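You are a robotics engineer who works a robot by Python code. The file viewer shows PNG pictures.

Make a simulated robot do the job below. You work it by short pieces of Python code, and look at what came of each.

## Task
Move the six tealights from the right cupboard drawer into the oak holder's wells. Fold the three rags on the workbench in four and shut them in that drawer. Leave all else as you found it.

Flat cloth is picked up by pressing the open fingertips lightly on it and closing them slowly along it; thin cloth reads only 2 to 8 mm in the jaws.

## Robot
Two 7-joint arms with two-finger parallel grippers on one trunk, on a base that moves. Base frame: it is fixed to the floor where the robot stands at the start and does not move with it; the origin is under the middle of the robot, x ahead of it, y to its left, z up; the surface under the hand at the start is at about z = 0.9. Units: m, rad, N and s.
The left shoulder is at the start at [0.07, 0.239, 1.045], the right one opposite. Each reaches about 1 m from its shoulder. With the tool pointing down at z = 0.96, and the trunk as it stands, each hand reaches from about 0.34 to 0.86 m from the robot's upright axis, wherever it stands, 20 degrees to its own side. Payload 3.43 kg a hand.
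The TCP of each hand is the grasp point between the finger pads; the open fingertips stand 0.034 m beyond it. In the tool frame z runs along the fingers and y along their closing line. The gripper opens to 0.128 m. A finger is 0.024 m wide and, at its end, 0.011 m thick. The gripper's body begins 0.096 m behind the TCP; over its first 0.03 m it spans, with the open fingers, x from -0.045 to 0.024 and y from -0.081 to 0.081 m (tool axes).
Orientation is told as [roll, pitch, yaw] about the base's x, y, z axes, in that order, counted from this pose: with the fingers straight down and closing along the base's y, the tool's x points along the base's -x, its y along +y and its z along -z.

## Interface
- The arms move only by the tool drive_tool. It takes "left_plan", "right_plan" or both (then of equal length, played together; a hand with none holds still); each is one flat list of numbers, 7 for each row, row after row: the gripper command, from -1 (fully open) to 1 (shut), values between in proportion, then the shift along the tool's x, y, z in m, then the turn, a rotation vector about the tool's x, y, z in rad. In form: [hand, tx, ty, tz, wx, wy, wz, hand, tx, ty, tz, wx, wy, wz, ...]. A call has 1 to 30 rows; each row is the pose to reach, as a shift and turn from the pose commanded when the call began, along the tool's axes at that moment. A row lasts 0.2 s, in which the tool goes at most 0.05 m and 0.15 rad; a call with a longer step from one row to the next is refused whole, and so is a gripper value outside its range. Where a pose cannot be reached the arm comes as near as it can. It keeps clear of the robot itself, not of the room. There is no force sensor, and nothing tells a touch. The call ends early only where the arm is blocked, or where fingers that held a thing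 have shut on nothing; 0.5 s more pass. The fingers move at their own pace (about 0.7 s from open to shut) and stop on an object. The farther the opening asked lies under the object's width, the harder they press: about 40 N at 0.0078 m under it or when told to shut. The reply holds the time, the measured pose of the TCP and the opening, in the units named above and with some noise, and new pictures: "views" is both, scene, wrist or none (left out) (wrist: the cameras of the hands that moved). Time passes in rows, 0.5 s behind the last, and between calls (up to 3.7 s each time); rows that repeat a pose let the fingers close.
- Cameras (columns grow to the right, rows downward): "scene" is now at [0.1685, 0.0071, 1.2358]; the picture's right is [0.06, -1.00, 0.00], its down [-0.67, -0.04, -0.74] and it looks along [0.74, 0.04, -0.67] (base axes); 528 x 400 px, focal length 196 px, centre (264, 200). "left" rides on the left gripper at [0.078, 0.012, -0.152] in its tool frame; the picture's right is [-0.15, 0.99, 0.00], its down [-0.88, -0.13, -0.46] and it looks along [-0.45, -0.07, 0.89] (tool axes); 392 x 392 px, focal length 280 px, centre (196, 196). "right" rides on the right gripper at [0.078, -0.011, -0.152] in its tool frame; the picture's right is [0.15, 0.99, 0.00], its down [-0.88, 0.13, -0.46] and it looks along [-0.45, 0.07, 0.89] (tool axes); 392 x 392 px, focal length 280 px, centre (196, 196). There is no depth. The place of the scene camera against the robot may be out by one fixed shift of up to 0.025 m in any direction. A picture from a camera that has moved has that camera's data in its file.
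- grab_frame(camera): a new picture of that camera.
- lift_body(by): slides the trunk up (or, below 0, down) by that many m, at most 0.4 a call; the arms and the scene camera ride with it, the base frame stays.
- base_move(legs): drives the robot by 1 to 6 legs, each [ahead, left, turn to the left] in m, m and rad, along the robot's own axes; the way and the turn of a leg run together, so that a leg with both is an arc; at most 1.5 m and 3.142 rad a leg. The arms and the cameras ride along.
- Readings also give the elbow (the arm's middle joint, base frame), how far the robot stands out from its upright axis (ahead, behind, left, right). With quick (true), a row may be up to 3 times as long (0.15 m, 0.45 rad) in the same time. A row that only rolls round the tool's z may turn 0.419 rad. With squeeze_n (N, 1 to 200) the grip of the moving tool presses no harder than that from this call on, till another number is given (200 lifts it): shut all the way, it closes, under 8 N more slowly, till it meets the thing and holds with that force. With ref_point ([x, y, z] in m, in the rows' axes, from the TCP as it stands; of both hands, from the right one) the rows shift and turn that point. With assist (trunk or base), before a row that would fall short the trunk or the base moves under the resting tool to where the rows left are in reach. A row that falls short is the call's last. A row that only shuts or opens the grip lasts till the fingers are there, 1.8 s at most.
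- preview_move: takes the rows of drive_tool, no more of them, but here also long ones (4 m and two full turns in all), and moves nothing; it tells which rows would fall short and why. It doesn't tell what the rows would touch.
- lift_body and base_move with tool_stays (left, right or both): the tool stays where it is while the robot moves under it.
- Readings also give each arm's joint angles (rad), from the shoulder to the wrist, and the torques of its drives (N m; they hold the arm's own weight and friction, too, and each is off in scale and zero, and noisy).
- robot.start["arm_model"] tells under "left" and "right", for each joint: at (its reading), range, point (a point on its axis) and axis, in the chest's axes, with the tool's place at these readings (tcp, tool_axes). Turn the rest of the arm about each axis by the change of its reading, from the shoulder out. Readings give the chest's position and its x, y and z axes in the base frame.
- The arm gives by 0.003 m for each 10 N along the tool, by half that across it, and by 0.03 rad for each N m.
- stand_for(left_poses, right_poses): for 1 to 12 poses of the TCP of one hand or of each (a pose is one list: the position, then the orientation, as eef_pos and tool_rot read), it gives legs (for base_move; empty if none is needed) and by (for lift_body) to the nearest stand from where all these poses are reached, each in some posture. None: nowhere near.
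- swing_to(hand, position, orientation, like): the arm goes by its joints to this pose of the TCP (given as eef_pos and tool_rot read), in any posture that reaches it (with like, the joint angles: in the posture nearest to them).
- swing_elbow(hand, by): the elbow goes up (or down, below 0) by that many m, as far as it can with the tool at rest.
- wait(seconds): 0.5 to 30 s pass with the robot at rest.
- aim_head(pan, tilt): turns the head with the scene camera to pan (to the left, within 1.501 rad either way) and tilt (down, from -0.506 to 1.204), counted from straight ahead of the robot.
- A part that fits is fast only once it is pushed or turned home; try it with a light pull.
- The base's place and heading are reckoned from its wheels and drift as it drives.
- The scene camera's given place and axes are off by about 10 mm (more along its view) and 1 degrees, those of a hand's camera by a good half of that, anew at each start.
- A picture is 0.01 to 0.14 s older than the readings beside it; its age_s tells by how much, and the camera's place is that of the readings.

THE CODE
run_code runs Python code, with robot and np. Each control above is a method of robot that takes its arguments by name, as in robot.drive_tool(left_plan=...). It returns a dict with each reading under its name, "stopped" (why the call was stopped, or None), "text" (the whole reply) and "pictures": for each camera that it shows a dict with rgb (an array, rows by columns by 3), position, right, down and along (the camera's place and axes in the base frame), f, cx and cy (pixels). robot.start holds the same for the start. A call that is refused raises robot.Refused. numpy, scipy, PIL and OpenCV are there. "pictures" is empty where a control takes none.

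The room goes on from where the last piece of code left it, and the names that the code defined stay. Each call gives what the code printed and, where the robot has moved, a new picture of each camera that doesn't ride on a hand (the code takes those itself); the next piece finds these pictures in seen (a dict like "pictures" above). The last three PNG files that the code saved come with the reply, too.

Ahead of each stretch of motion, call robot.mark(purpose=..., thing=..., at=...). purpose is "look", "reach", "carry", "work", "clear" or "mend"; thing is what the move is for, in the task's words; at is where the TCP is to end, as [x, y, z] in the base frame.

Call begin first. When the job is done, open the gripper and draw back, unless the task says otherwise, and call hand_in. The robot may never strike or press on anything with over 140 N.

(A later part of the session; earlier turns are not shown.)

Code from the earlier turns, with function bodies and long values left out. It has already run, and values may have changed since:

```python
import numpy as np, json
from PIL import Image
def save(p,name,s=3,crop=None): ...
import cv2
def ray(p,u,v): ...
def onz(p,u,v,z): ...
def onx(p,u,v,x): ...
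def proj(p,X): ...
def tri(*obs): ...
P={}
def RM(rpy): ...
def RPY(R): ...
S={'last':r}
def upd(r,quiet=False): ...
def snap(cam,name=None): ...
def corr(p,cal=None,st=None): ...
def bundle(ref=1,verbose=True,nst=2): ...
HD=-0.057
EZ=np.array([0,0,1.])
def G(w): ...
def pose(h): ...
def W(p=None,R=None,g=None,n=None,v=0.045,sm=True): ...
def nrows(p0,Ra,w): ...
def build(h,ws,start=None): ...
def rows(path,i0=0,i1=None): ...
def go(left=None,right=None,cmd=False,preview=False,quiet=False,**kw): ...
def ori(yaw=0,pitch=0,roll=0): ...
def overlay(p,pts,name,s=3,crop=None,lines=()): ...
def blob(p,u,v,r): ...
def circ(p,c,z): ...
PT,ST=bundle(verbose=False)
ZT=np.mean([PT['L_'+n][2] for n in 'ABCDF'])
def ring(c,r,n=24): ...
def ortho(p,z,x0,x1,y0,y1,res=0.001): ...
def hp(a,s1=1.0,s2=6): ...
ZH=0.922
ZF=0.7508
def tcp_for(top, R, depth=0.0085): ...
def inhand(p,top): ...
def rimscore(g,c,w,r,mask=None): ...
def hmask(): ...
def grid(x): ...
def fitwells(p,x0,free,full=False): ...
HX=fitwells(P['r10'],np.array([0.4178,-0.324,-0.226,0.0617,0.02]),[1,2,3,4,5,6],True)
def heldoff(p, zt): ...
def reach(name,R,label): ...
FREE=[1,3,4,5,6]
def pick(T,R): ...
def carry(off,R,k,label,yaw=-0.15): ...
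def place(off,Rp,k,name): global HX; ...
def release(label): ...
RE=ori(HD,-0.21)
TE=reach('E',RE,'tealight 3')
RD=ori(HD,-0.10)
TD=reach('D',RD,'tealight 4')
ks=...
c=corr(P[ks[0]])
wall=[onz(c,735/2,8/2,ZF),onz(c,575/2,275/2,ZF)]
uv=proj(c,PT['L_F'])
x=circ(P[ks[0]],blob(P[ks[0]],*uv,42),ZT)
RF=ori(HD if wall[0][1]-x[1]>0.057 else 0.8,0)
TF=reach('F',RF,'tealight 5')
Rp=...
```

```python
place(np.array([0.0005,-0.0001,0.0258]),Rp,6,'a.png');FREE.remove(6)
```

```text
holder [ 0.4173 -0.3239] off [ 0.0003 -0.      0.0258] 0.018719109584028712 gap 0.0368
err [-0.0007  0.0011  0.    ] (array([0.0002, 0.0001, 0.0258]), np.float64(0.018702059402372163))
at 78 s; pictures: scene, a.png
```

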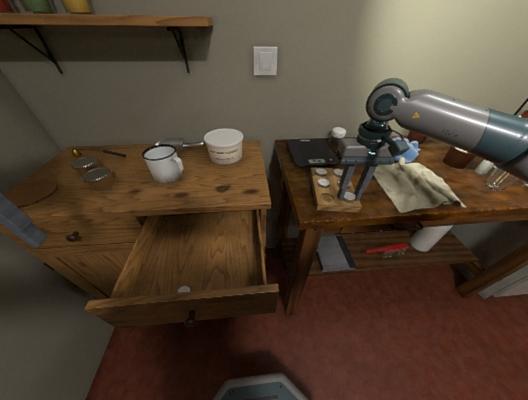

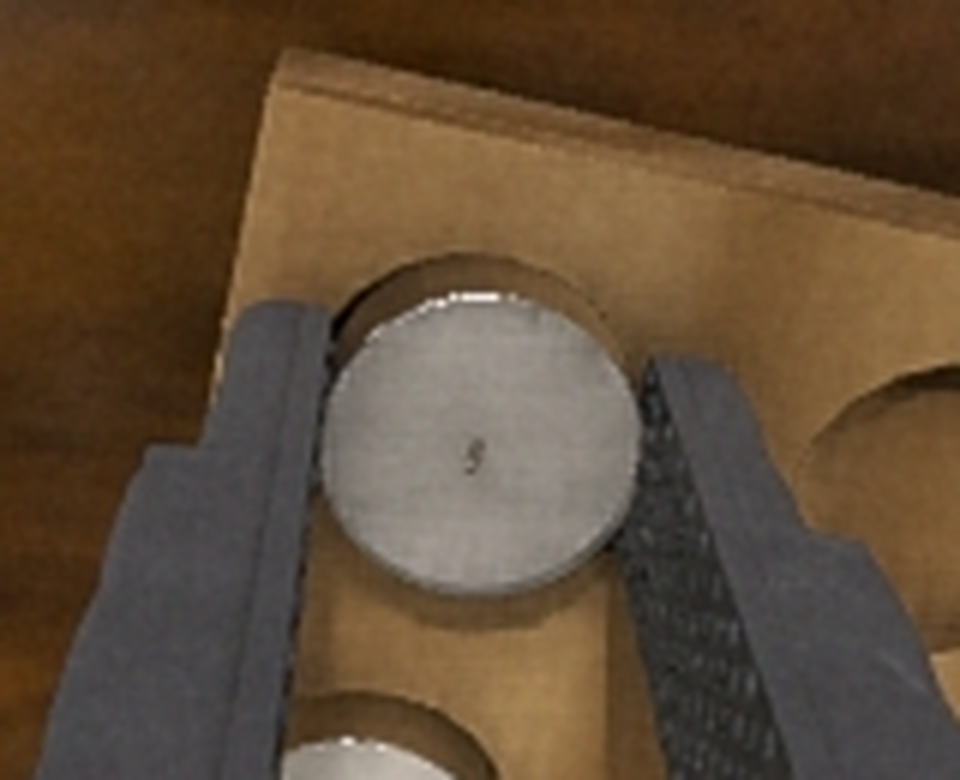

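```python
def pick(T,R):
    g=tcp_for(T,R,0.008)
    go(right=[W(g,R,G(0.054),v=0.02,sm=False),W(g=1,n=1)],squeeze_n=9,quiet=True)
    p=snap('right');uv=proj(corr(p),T);x=circ(p,blob(p,*uv,40),ZT)
    if abs(x[2]-0.0187)>0.0007: x=np.r_[T[:2],0];print('outline unclear')
    off=inhand(p,[x[0],x[1],ZT]);print('gap',S['last']['right_finger_gap'],'off',off,'r',x[2],'err',pose('right')[0]-g)
    assert 0.033<S['last']['right_finger_gap']<0.041
    return off
release('tealight 5')
save(snap('right'),'c.png',6,(130,110,290,240))
RC=ori(HD,0)
TC=reach('C',RC,'tealight 6')
if TC is not None and np.linalg.norm(TC-PT['L_C'])<0.004:
    off=pick(TC,RC);Rp=carry(off,RC,5,'tealight 6');place(off,Rp,5,'a.png')
```

```text
rows 17 every row is in reach
t 82.9 stopped None | base [-0.2092, 0.0053, -0.055] chest z 1.1252
  left [0.239, 0.4193, 1.0411] [-0.002, 0.002, -0.056] gap 0.128 q [1.897, 1.36, -1.466, 2.15, 1.868, -1.881, 0.84] elb [0.012, 0.645, 1.168]
  right [0.2155, 0.1557, 0.8246] [0.005, -0.004, -0.063] gap 0.0586 q [1.489, -0.117, -1.665, 1.784, -1.677, 1.501, -1.225] elb [0.273, -0.179, 1.088]
seen [0.2132 0.1548 0.0184] planned [0.2134 0.1546 0.7663]
outline unclear
gap 0.0368 off [-0.      0.0011  0.0258] r 0.0 err [ 0.     -0.0009 -0.0002]
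rows 18 every row is in reach
holder [ 0.4174 -0.3244] off [ 0.0012 -0.0002  0.0258] 0.018494848097255812 gap 0.0368
err [-0.0002  0.0005  0.0003] (array([ 0.0014, -0.0002,  0.0258]), np.float64(0.01851408037445588))
at 92 s; pictures: scene, c.png, b.png, a.png
```

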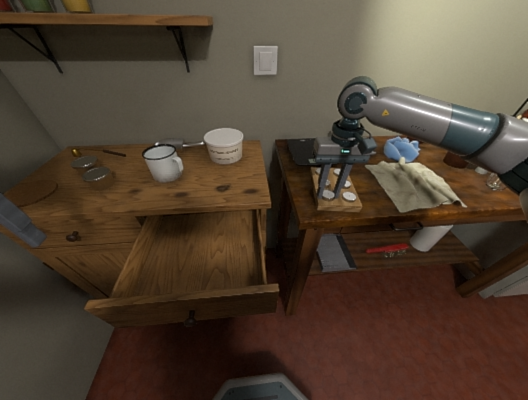

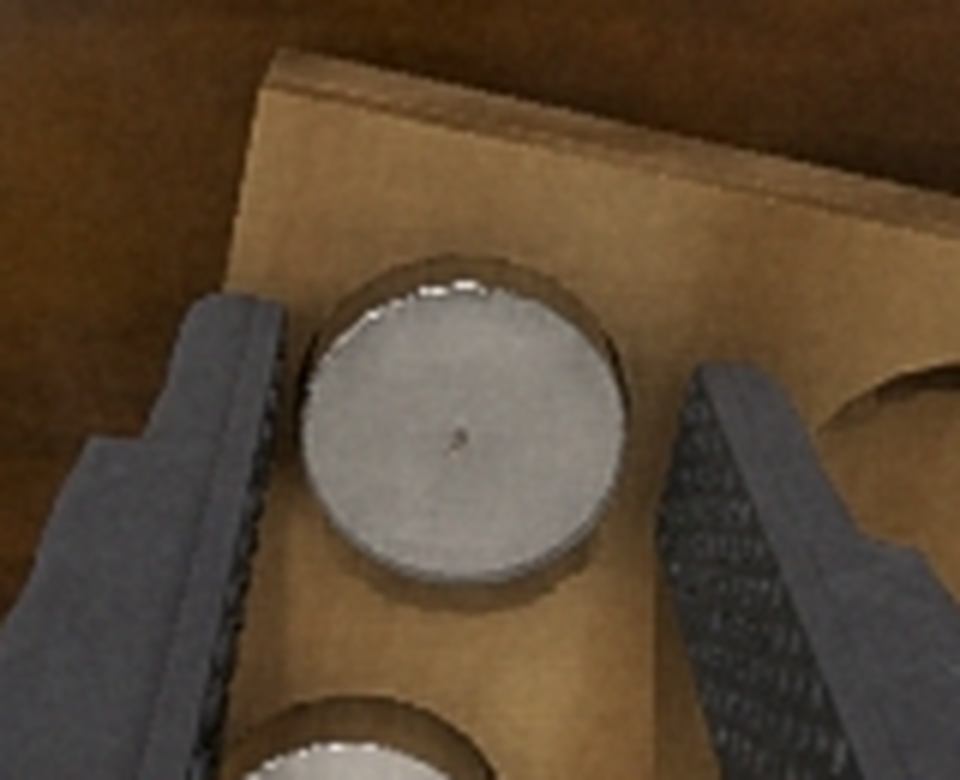

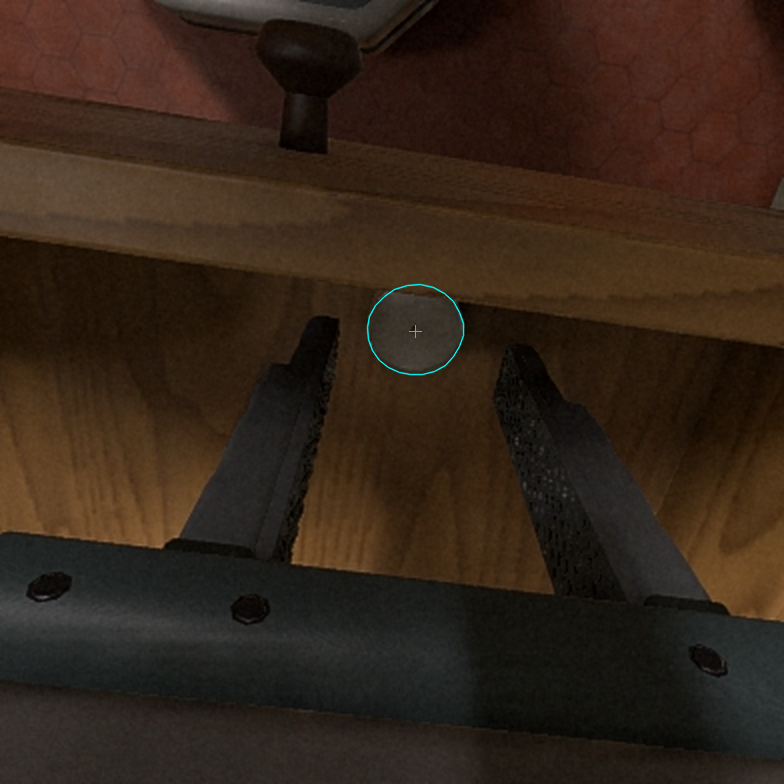

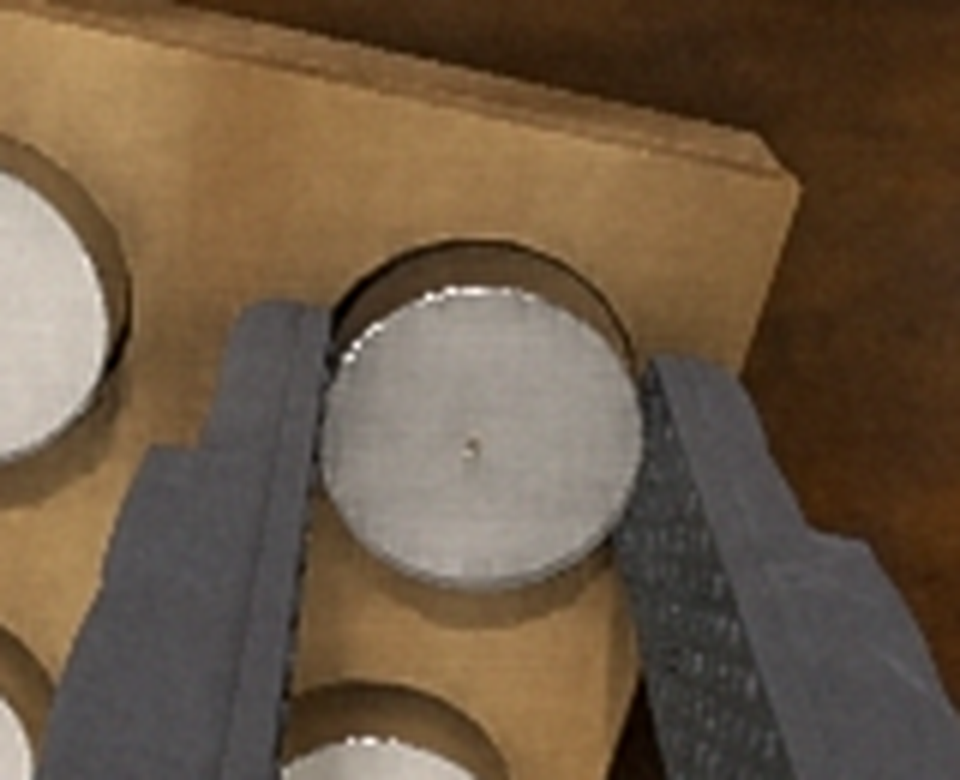

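```python
release('tealight 6')
p0=pose('right')[0]
go(right=[W(p0+EZ*0.04,v=0.035),W([0.33,-0.25,1.07],ori(HD),G(0.07))])
p=snap('right','r20');snap('scene','s20')
overlay(p,[],'a.png',3,lines=[ring([*grid(HX)[k],ZH+0.009],0.019) for k in range(1,7)])
def omap(p,z,x0,x1,y0,y1,res,name=None,step=0.05,marks=(),lines=()):
    im=ortho(p,z,x0,x1,y0,y1,res).copy()
    f=lambda X:(int(round((y1-X[1])/res)),int(round((x1-X[0])/res)))
    for x in np.arange(np.ceil(x0/step-1e-6)*step,x1,step):
        r_=int((x1-x)/res);cv2.line(im,(0,r_),(12,r_),(255,255,0),1);cv2.putText(im,f'{x:.2f}',(14,r_+4),0,0.45,(255,255,0),1)
        for y in np.arange(np.ceil(y0/step-1e-6)*step,y1,step): cv2.drawMarker(im,f((x,y)),(255,255,0),cv2.MARKER_CROSS,5,1)
    for y in np.arange(np.ceil(y0/step-1e-6)*step,y1,step):
        c_=int((y1-y)/res);cv2.line(im,(c_,0),(c_,12),(255,255,0),1);cv2.putText(im,f'{y:.2f}',(c_-20,26),0,0.4,(255,255,0),1)
    for X in marks: cv2.drawMarker(im,f(X),(255,0,0),cv2.MARKER_CROSS,14,1)
    for L in lines:
        for a,b in zip(L[:-1],L[1:]): cv2.line(im,f(a),f(b),(0,255,255),1,cv2.LINE_AA)
    if name: Image.fromarray(im).save(name)
    return im
omap(P['s6'],0.897,0.2,0.85,-1.3,-0.15,0.0008,'b.png');
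```

```text
t 93.5 stopped None | base [-0.2092, 0.0053, -0.055] chest z 1.1248
  left [0.2396, 0.4188, 1.0409] [-0.002, 0.002, -0.056] gap 0.128 q [1.895, 1.363, -1.466, 2.147, 1.866, -1.881, 0.834] elb [0.012, 0.645, 1.167]
  right [0.3308, -0.249, 1.0696] [-0.005, -0.002, -0.061] gap 0.0698 q [1.866, 0.757, -1.471, 1.876, -1.278, 1.791, -1.976] elb [0.151, -0.526, 1.225]
at 94 s; pictures: scene, a.png, b.png
```

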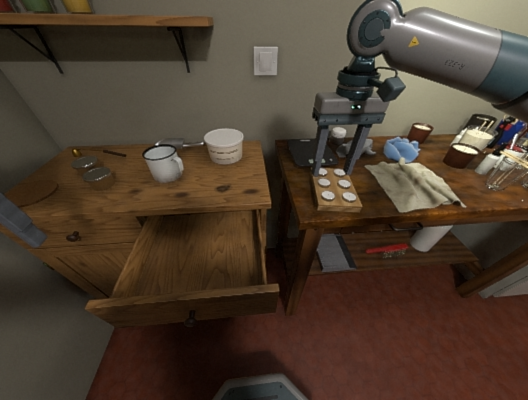

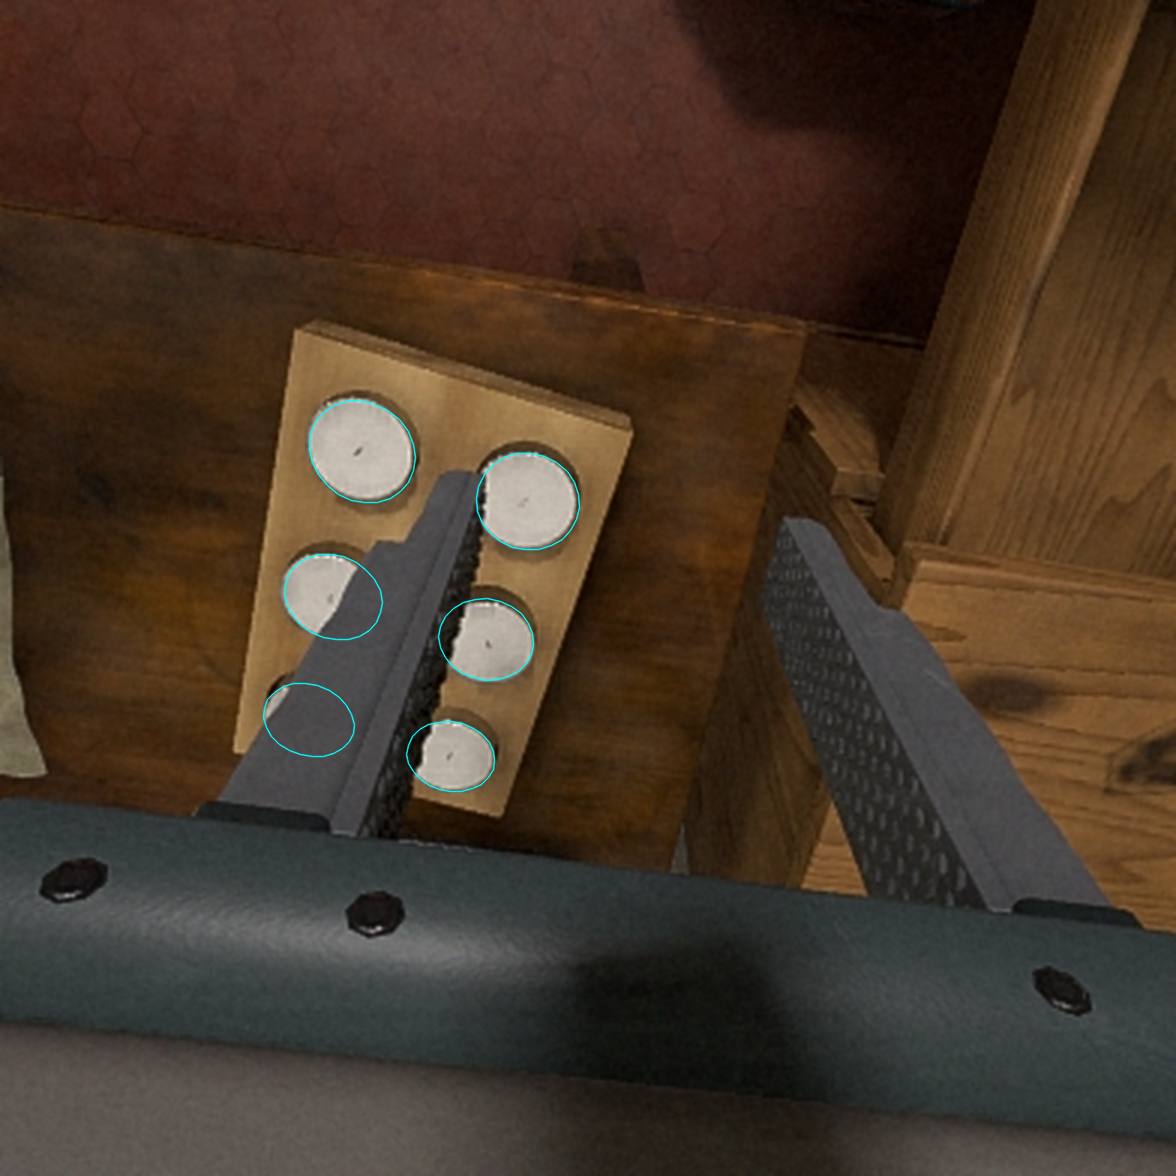

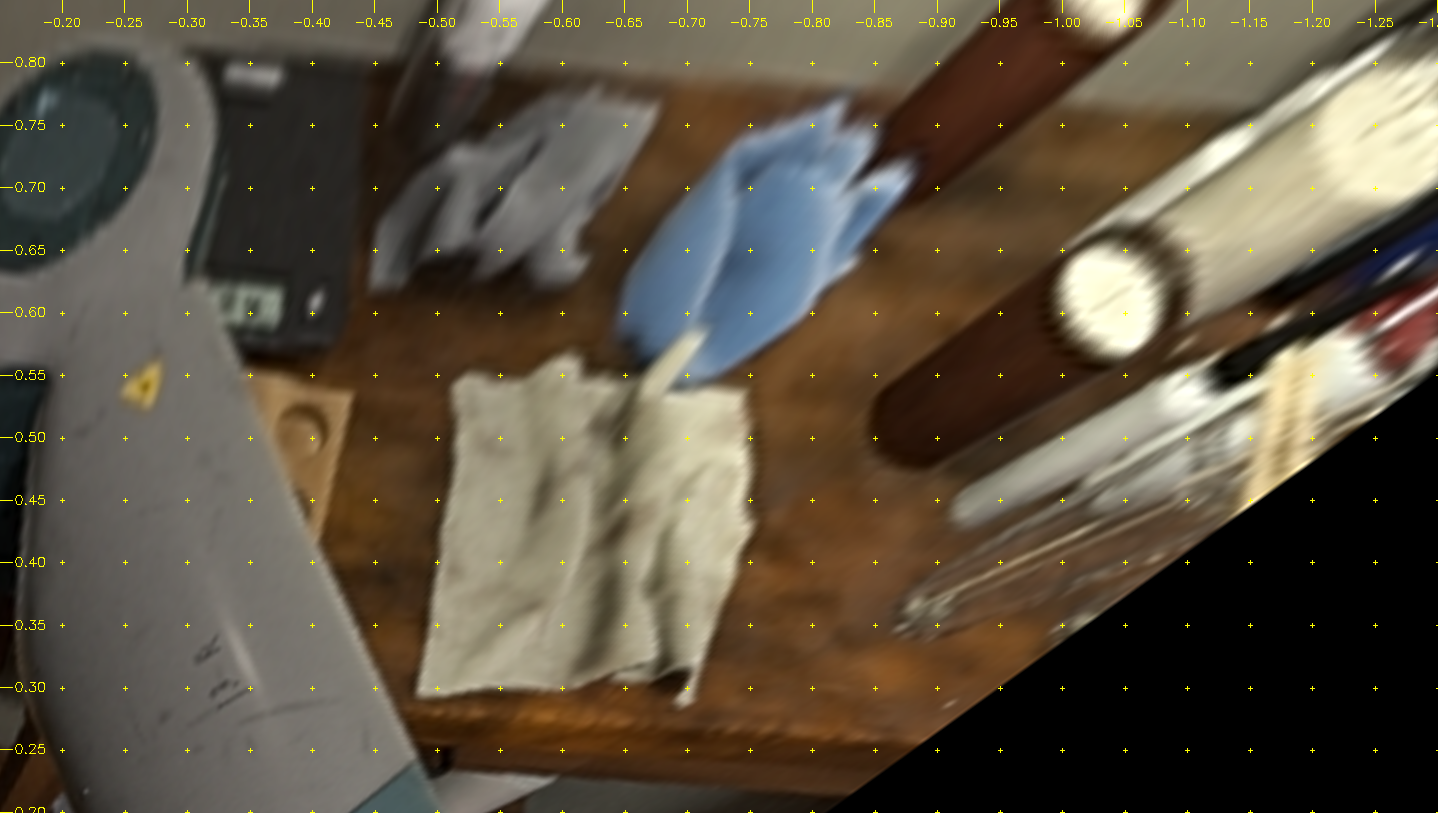

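```python
robot.mark(purpose='reach',thing='rags on the workbench',at=[0.45,-0.81,1.17])
upd(robot.lift_body(by=0.10),True)
upd(robot.base_move(legs=[[0.15,-0.555,0]]),True)
upd(robot.aim_head(pan=-0.08,tilt=0.92))
p=snap('scene','s21');snap('right','r21');snap('left','l21')
save(p,'a.png',3);save(P['r21'],'b.png',3)
overlay(P['l21'],[PT['corner'],PT['bcorner'],PT['T_knot'],PT['T_big']],'c.png',3,lines=[ring([*grid(HX)[k],ZH+0.009],0.019) for k in range(1,7)])
```

```text
t 103.9 stopped None | base [-0.1139, -0.4306, -0.054] chest z 1.2238
  left [0.331, -0.0189, 1.1414] [-0.002, 0.002, -0.056] gap 0.128 q [1.92, 1.363, -1.491, 2.147, 1.871, -1.88, 0.834] elb [0.103, 0.208, 1.268]
  right [0.4217, -0.6867, 1.1697] [-0.003, -0.002, -0.063] gap 0.0698 q [1.869, 0.757, -1.471, 1.876, -1.274, 1.791, -1.976] elb [0.242, -0.964, 1.325]
at 104 s; pictures: scene, a.png, b.png, c.png
```

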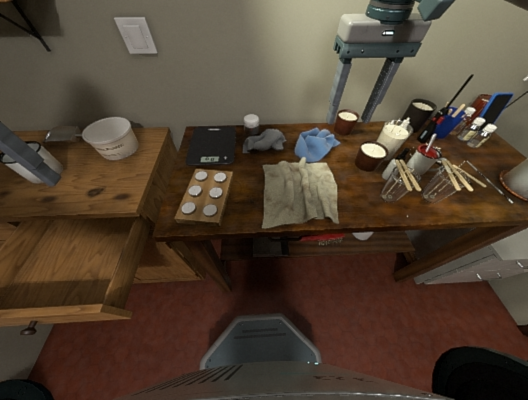

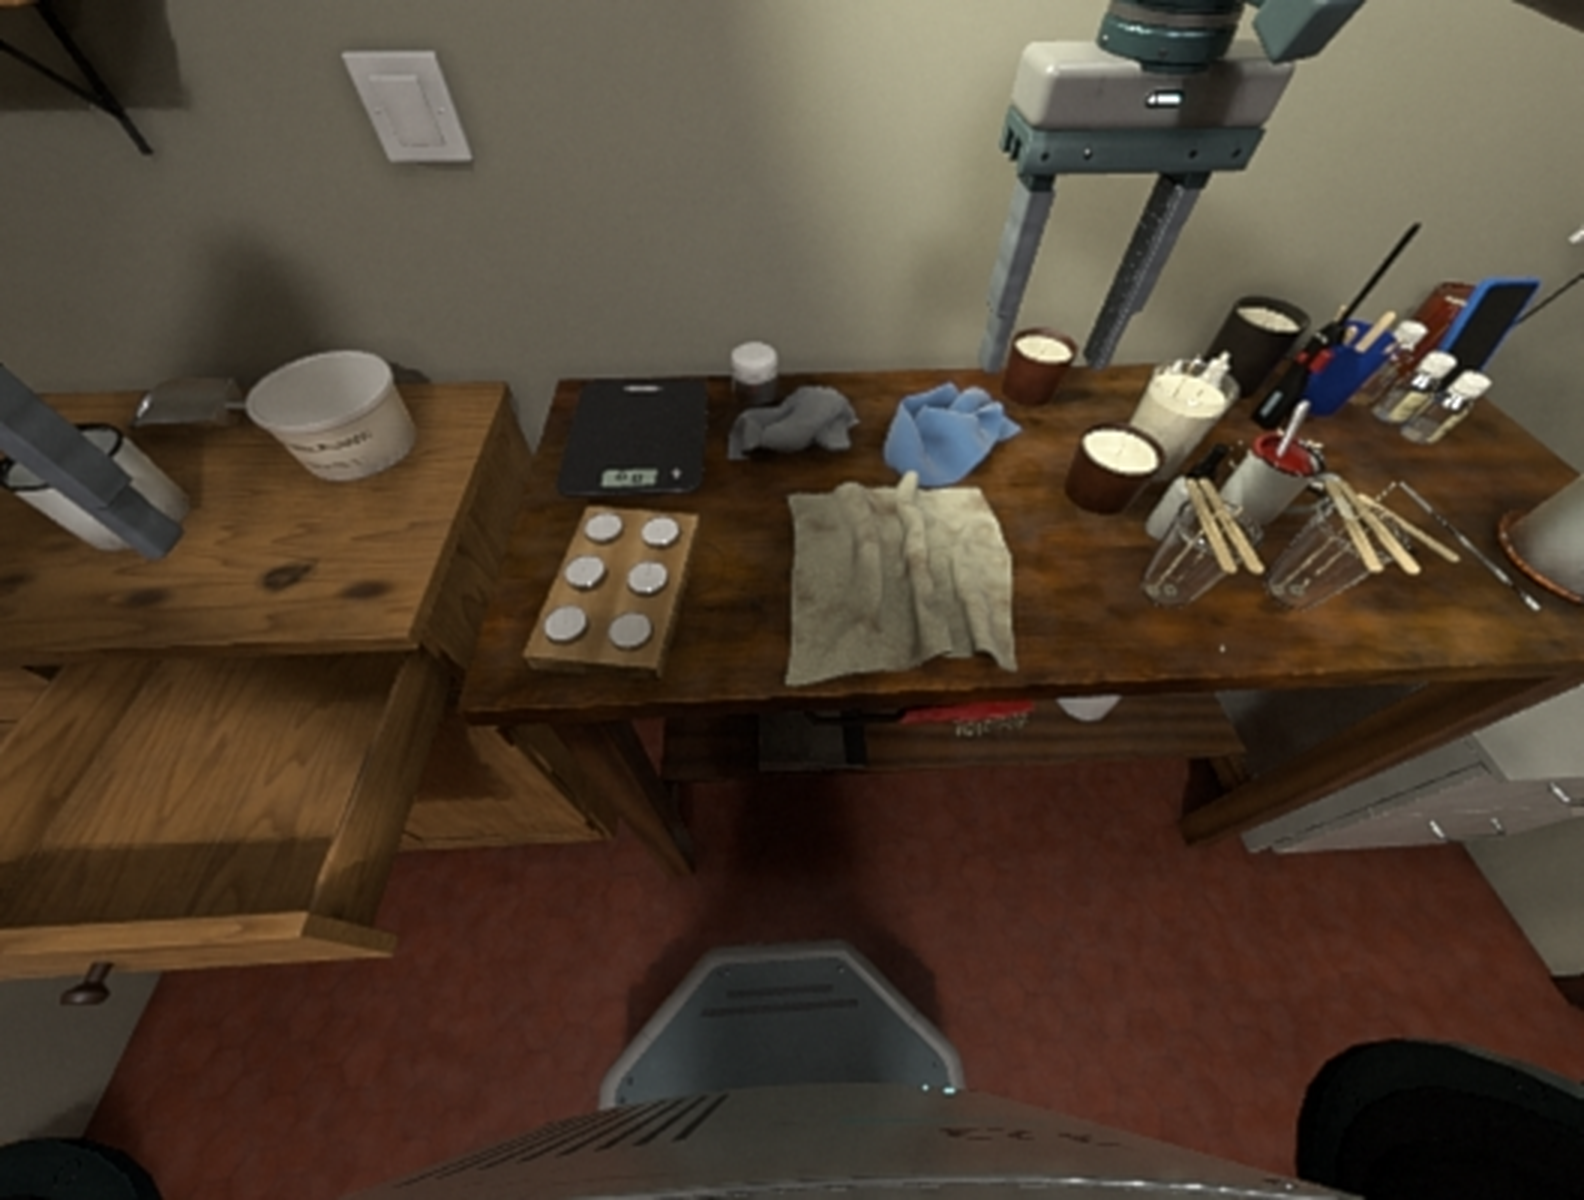

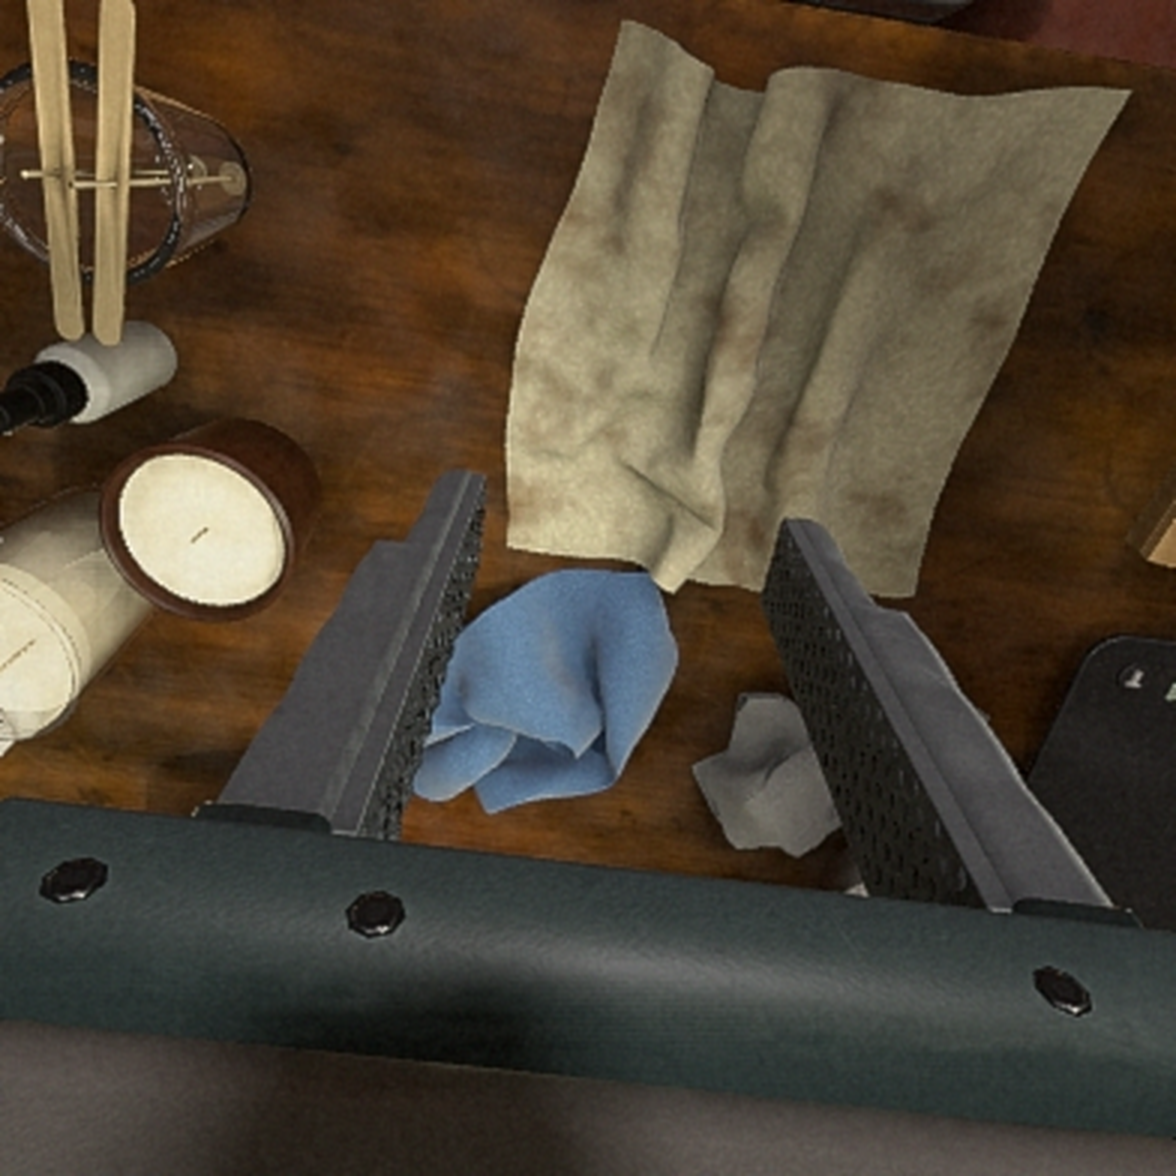

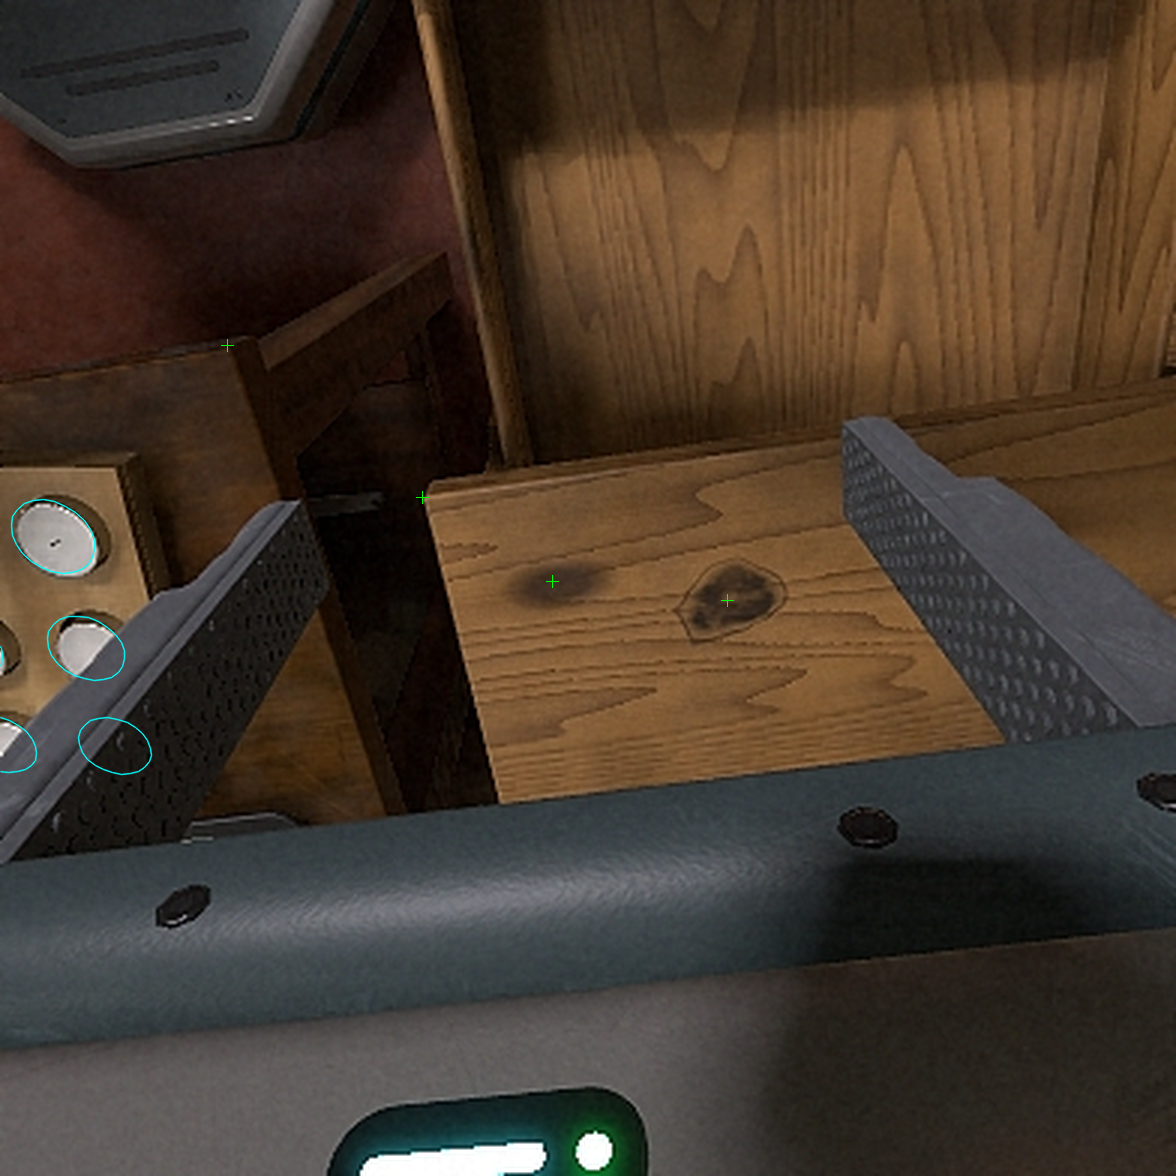

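```python
robot.mark(purpose='look',thing='floor beside the base',at=[float(a) for a in pose('right')[0]])
r=upd(robot.aim_head(pan=-1.45,tilt=1.0),True)
print(r['text'])
p=snap('scene','s22');save(p,'a.png',3)
```

```text
time_s: 105.8
left_eef_pos: [0.331, -0.0189, 1.1414]
left_tool_rot: [-0.002, 0.002, -0.056]
left_finger_gap: 0.128
left_joint angles: [1.92, 1.363, -1.491, 2.147, 1.871, -1.88, 0.834]
left_joint torques: [11.12, -7.46, 9.35, -0.12, -0.38, 0.22, 0.05]
left_elbow: [0.103, 0.208, 1.268]
right_eef_pos: [0.4217, -0.6868, 1.1697]
right_tool_rot: [-0.003, -0.002, -0.063]
right_finger_gap: 0.0698
right_joint angles: [1.869, 0.757, -1.471, 1.876, -1.274, 1.791, -1.976]
right_joint torques: [18.44, -5.61, 11.26, -1.07, -0.09, -0.2, 0.5]
right_elbow: [0.242, -0.964, 1.325]
trunk travel left (down, up): [-0.704, 0.236]
robot x, y, heading: [-0.1139, -0.4306, -0.054]
stands out: [0.6, 0.3, 0.73, 0.58]
chest position: [-0.1119, -0.432, 1.2238]
chest axes: [[0.9984, -0.0565, -0.0033], [0.0565, 0.9984, -0.0008], [0.0034, 0.0006, 1.0]]
head pan, tilt: [-1.449, 1.002]
at 106 s; pictures: scene, a.png
```

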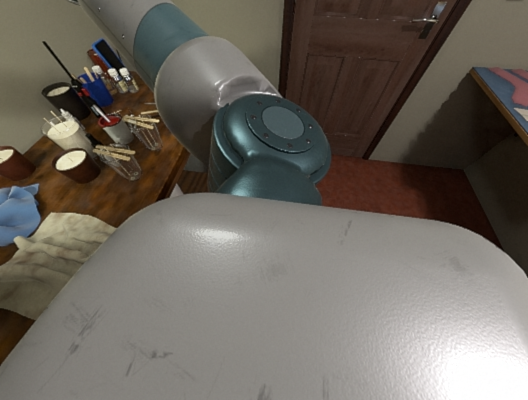

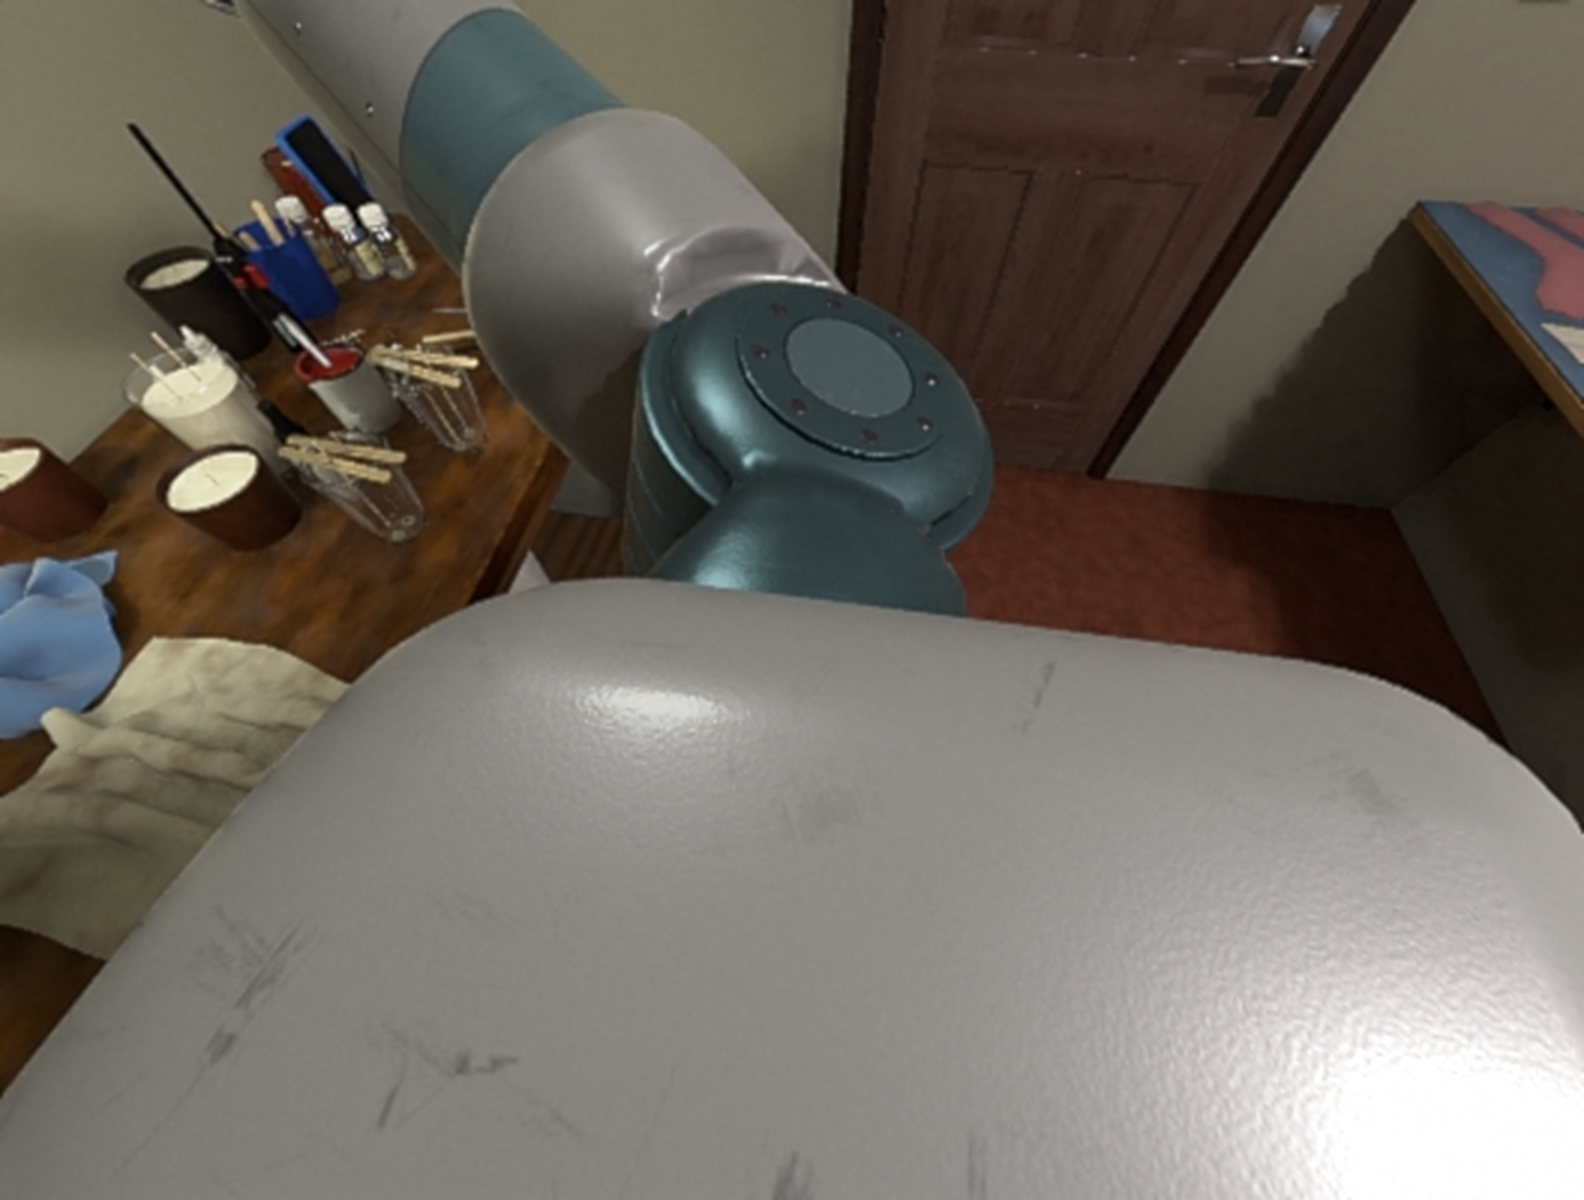

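```python
robot.mark(purpose='look',thing='space above the workbench',at=[float(a) for a in pose('right')[0]])
r=upd(robot.aim_head(pan=-0.5,tilt=0.1),True)
p=snap('scene','s23');save(p,'a.png',3)
```

```text
at 107 s; pictures: scene, a.png
```

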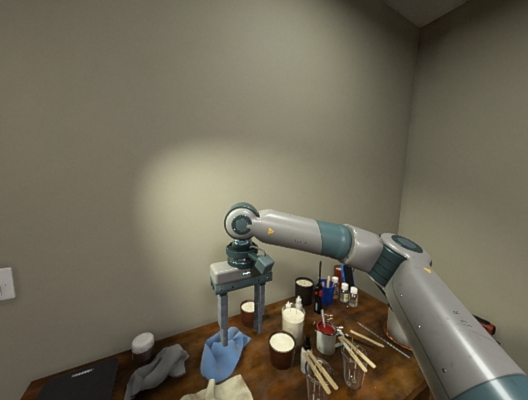

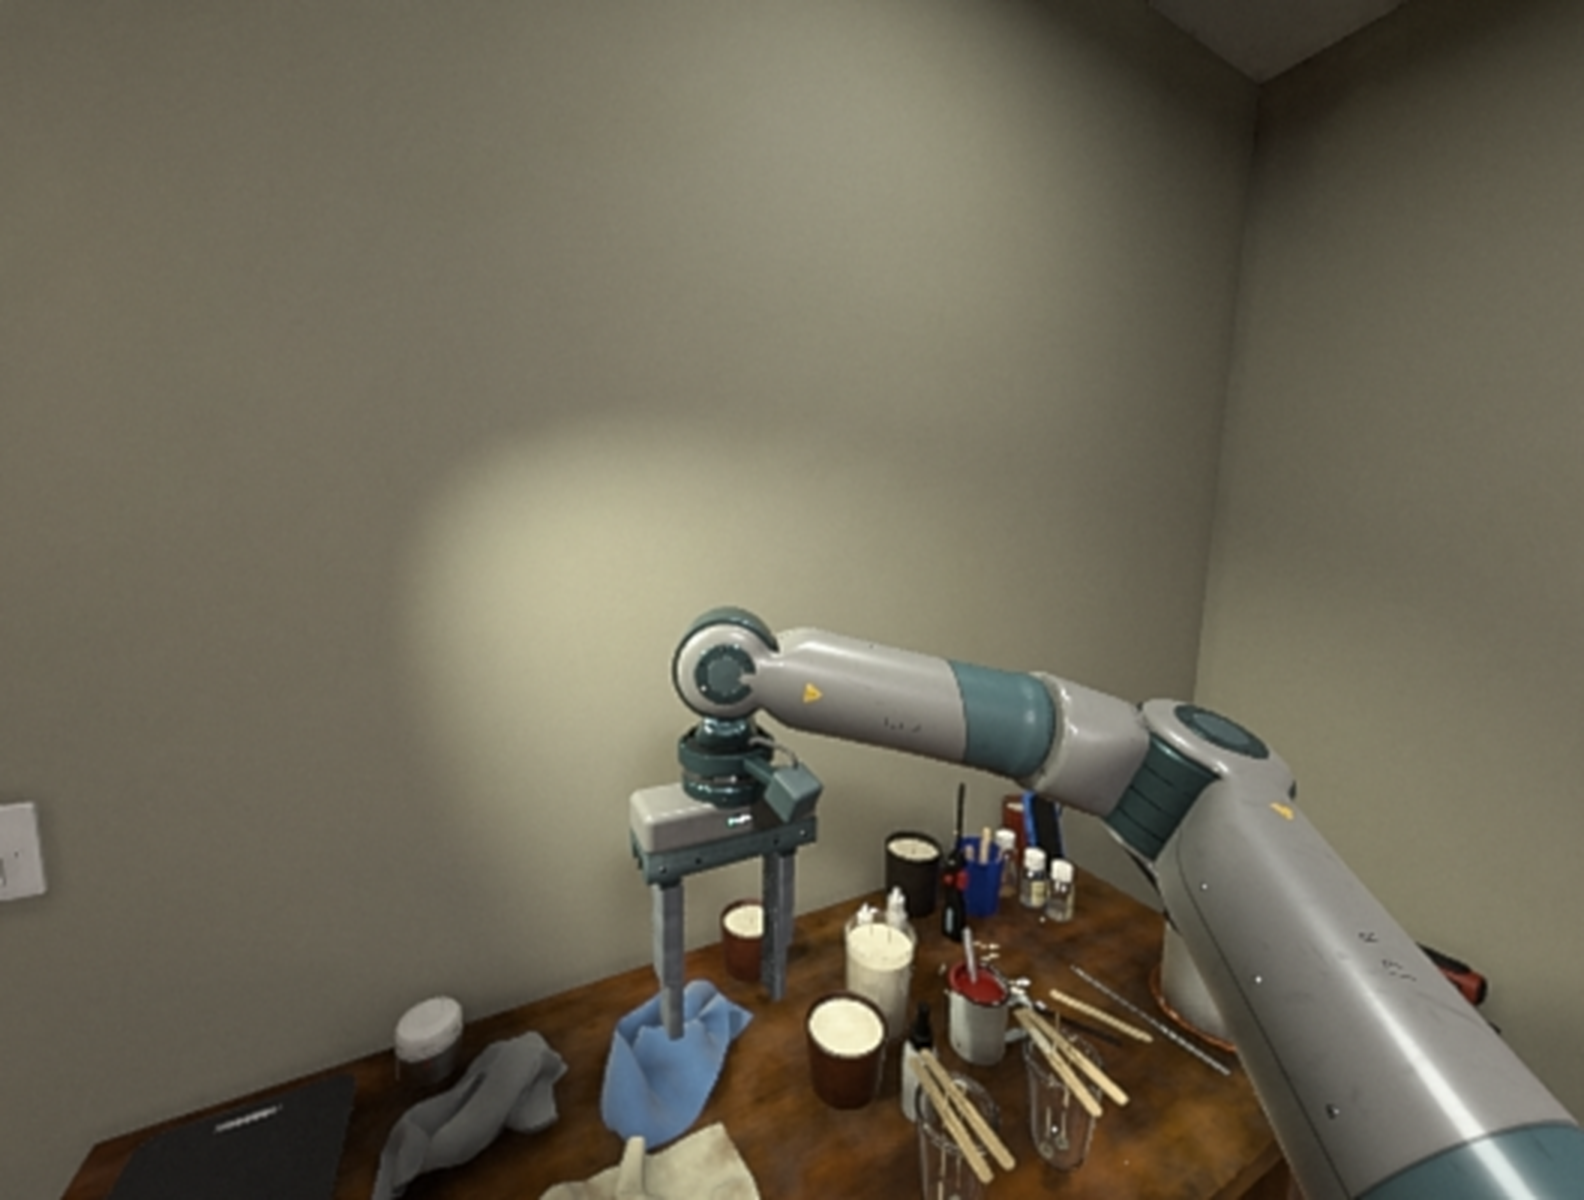

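```python
robot.mark(purpose='look',thing='rags on the workbench',at=[float(a) for a in pose('right')[0]])
r=upd(robot.aim_head(pan=-0.25,tilt=0.88),True)
p=snap('scene','s24')
a=omap(P['r21'],0.897,0.25,0.8,-0.95,-0.4,0.0007);b=omap(p,0.897,0.25,0.8,-0.95,-0.4,0.0007)
Image.fromarray(np.hstack([a,b])).save('a.png')
def sweep(pa,pb,box,zs):
    out=[]
    for z in zs:
        a=hp(ortho(pa,z,*box),1.5,10);b=hp(ortho(pb,z,*box),1.5,10);out.append(np.corrcoef(a.ravel(),b.ravel())[0,1])
    i=int(np.argmax(out));return round(zs[i],4),round(out[i],3)
zs=np.arange(0.885,0.912,0.001)
print(sweep(P['r10'],P['r20'],(0.37,0.5,-0.48,-0.42),zs),sweep(P['r11'],P['r20'],(0.38,0.5,-0.48,-0.42),zs))
print(sweep(P['r21'],p,(0.30,0.48,-0.83,-0.76),zs),sweep(P['r21'],P['r10'],(0.4,0.5,-0.495,-0.44),zs))
ks=[k for k in P if P[k]['cam']=='right' and 0.3<P[k]['state']['right_eef_pos'][0]<0.5 and P[k]['state']['right_eef_pos'][1]<-0.27 and P[k]['state']['right_eef_pos'][2]<1.0]
print([(k,P[k]['state']['right_eef_pos']) for k in ks])
```

```text
(np.float64(0.898), np.float64(0.841)) (np.float64(0.899), np.float64(0.851))
(np.float64(0.897), np.float64(0.872)) (np.float64(0.9), np.float64(0.61))
[('r10', [0.4699, -0.3687, 0.9897]), ('r11', [0.4712, -0.3678, 0.9595]), ('r12', [0.4714, -0.367, 0.9596]), ('r_31', [0.4793, -0.3065, 0.9859]), ('r_32', [0.4799, -0.307, 0.9601]), ('r_35', [0.4022, -0.3541, 0.9858]), ('r_36', [0.4045, -0.3541, 0.9605]), ('r_37', [0.4045, -0.3544, 0.9605]), ('r_40', [0.4213, -0.2951, 0.9851]), ('r_41', [0.4224, -0.2937, 0.9598]), ('r_44', [0.3416, -0.3463, 0.9863]), ('r_45', [0.3416, -0.3463, 0.9863]), ('r_46', [0.3499, -0.3392, 0.9588]), ('r_47', [0.3498, -0.3395, 0.9588]), ('r_50', [0.3638, -0.283, 0.9848]), ('r_51', [0.3651, -0.28, 0.9591])]
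at 109 s; pictures: scene, a.png
```

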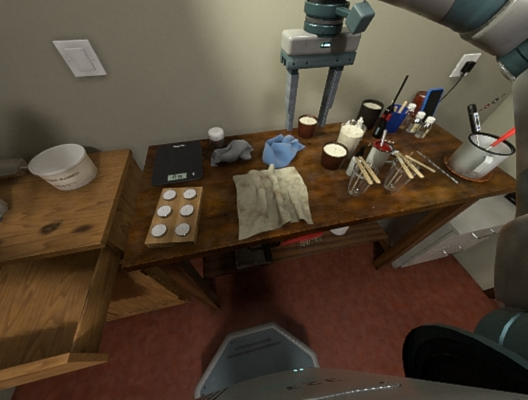

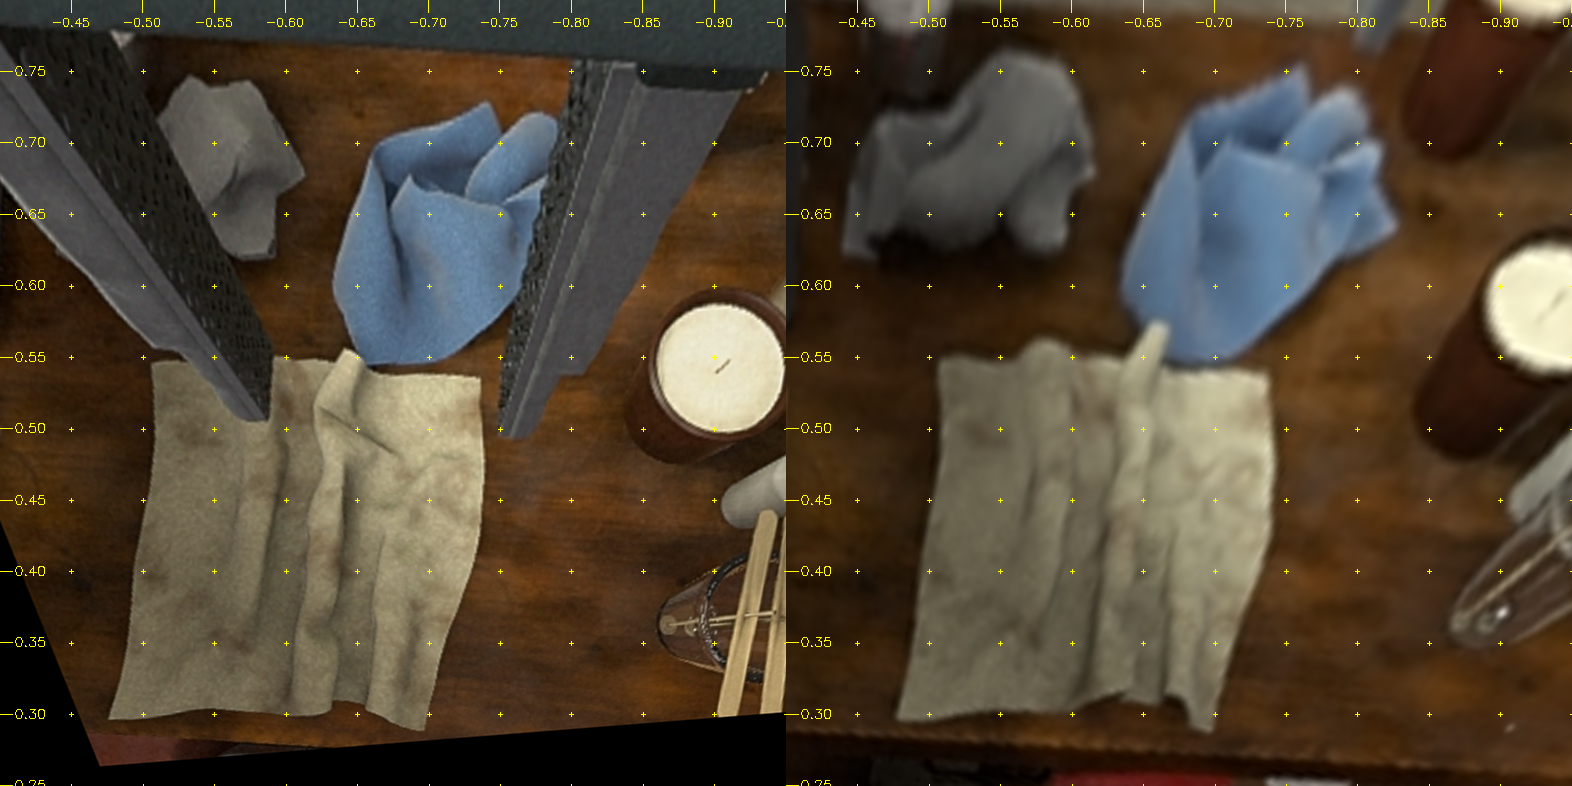

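```python
ZB=0.898
robot.mark(purpose='look',thing='floor beside the base',at=[0.33,-0.73,1.09])
ws=[W([0.33,-0.73,1.09],ori(0.15,0.55),G(0.045))]
r=go(right=ws,preview=True)
if 'every row' in r['text']:
    go(right=ws,squeeze_n=200)
    save(snap('right','r25'),'a.png',3)
```

```text
rows 5 every row is in reach
t 110.5 stopped None | base [-0.1138, -0.4306, -0.054] chest z 1.2237
  left [0.331, -0.019, 1.1415] [-0.002, 0.002, -0.056] gap 0.128 q [1.92, 1.363, -1.491, 2.147, 1.871, -1.88, 0.834] elb [0.103, 0.208, 1.268]
  right [0.33, -0.7306, 1.0904] [0.0, 0.55, 0.146] gap 0.0448 q [1.908, 0.785, -1.855, 1.866, -0.948, 1.831, -2.278] elb [0.234, -0.974, 1.323]
at 110 s; pictures: scene, a.png
```

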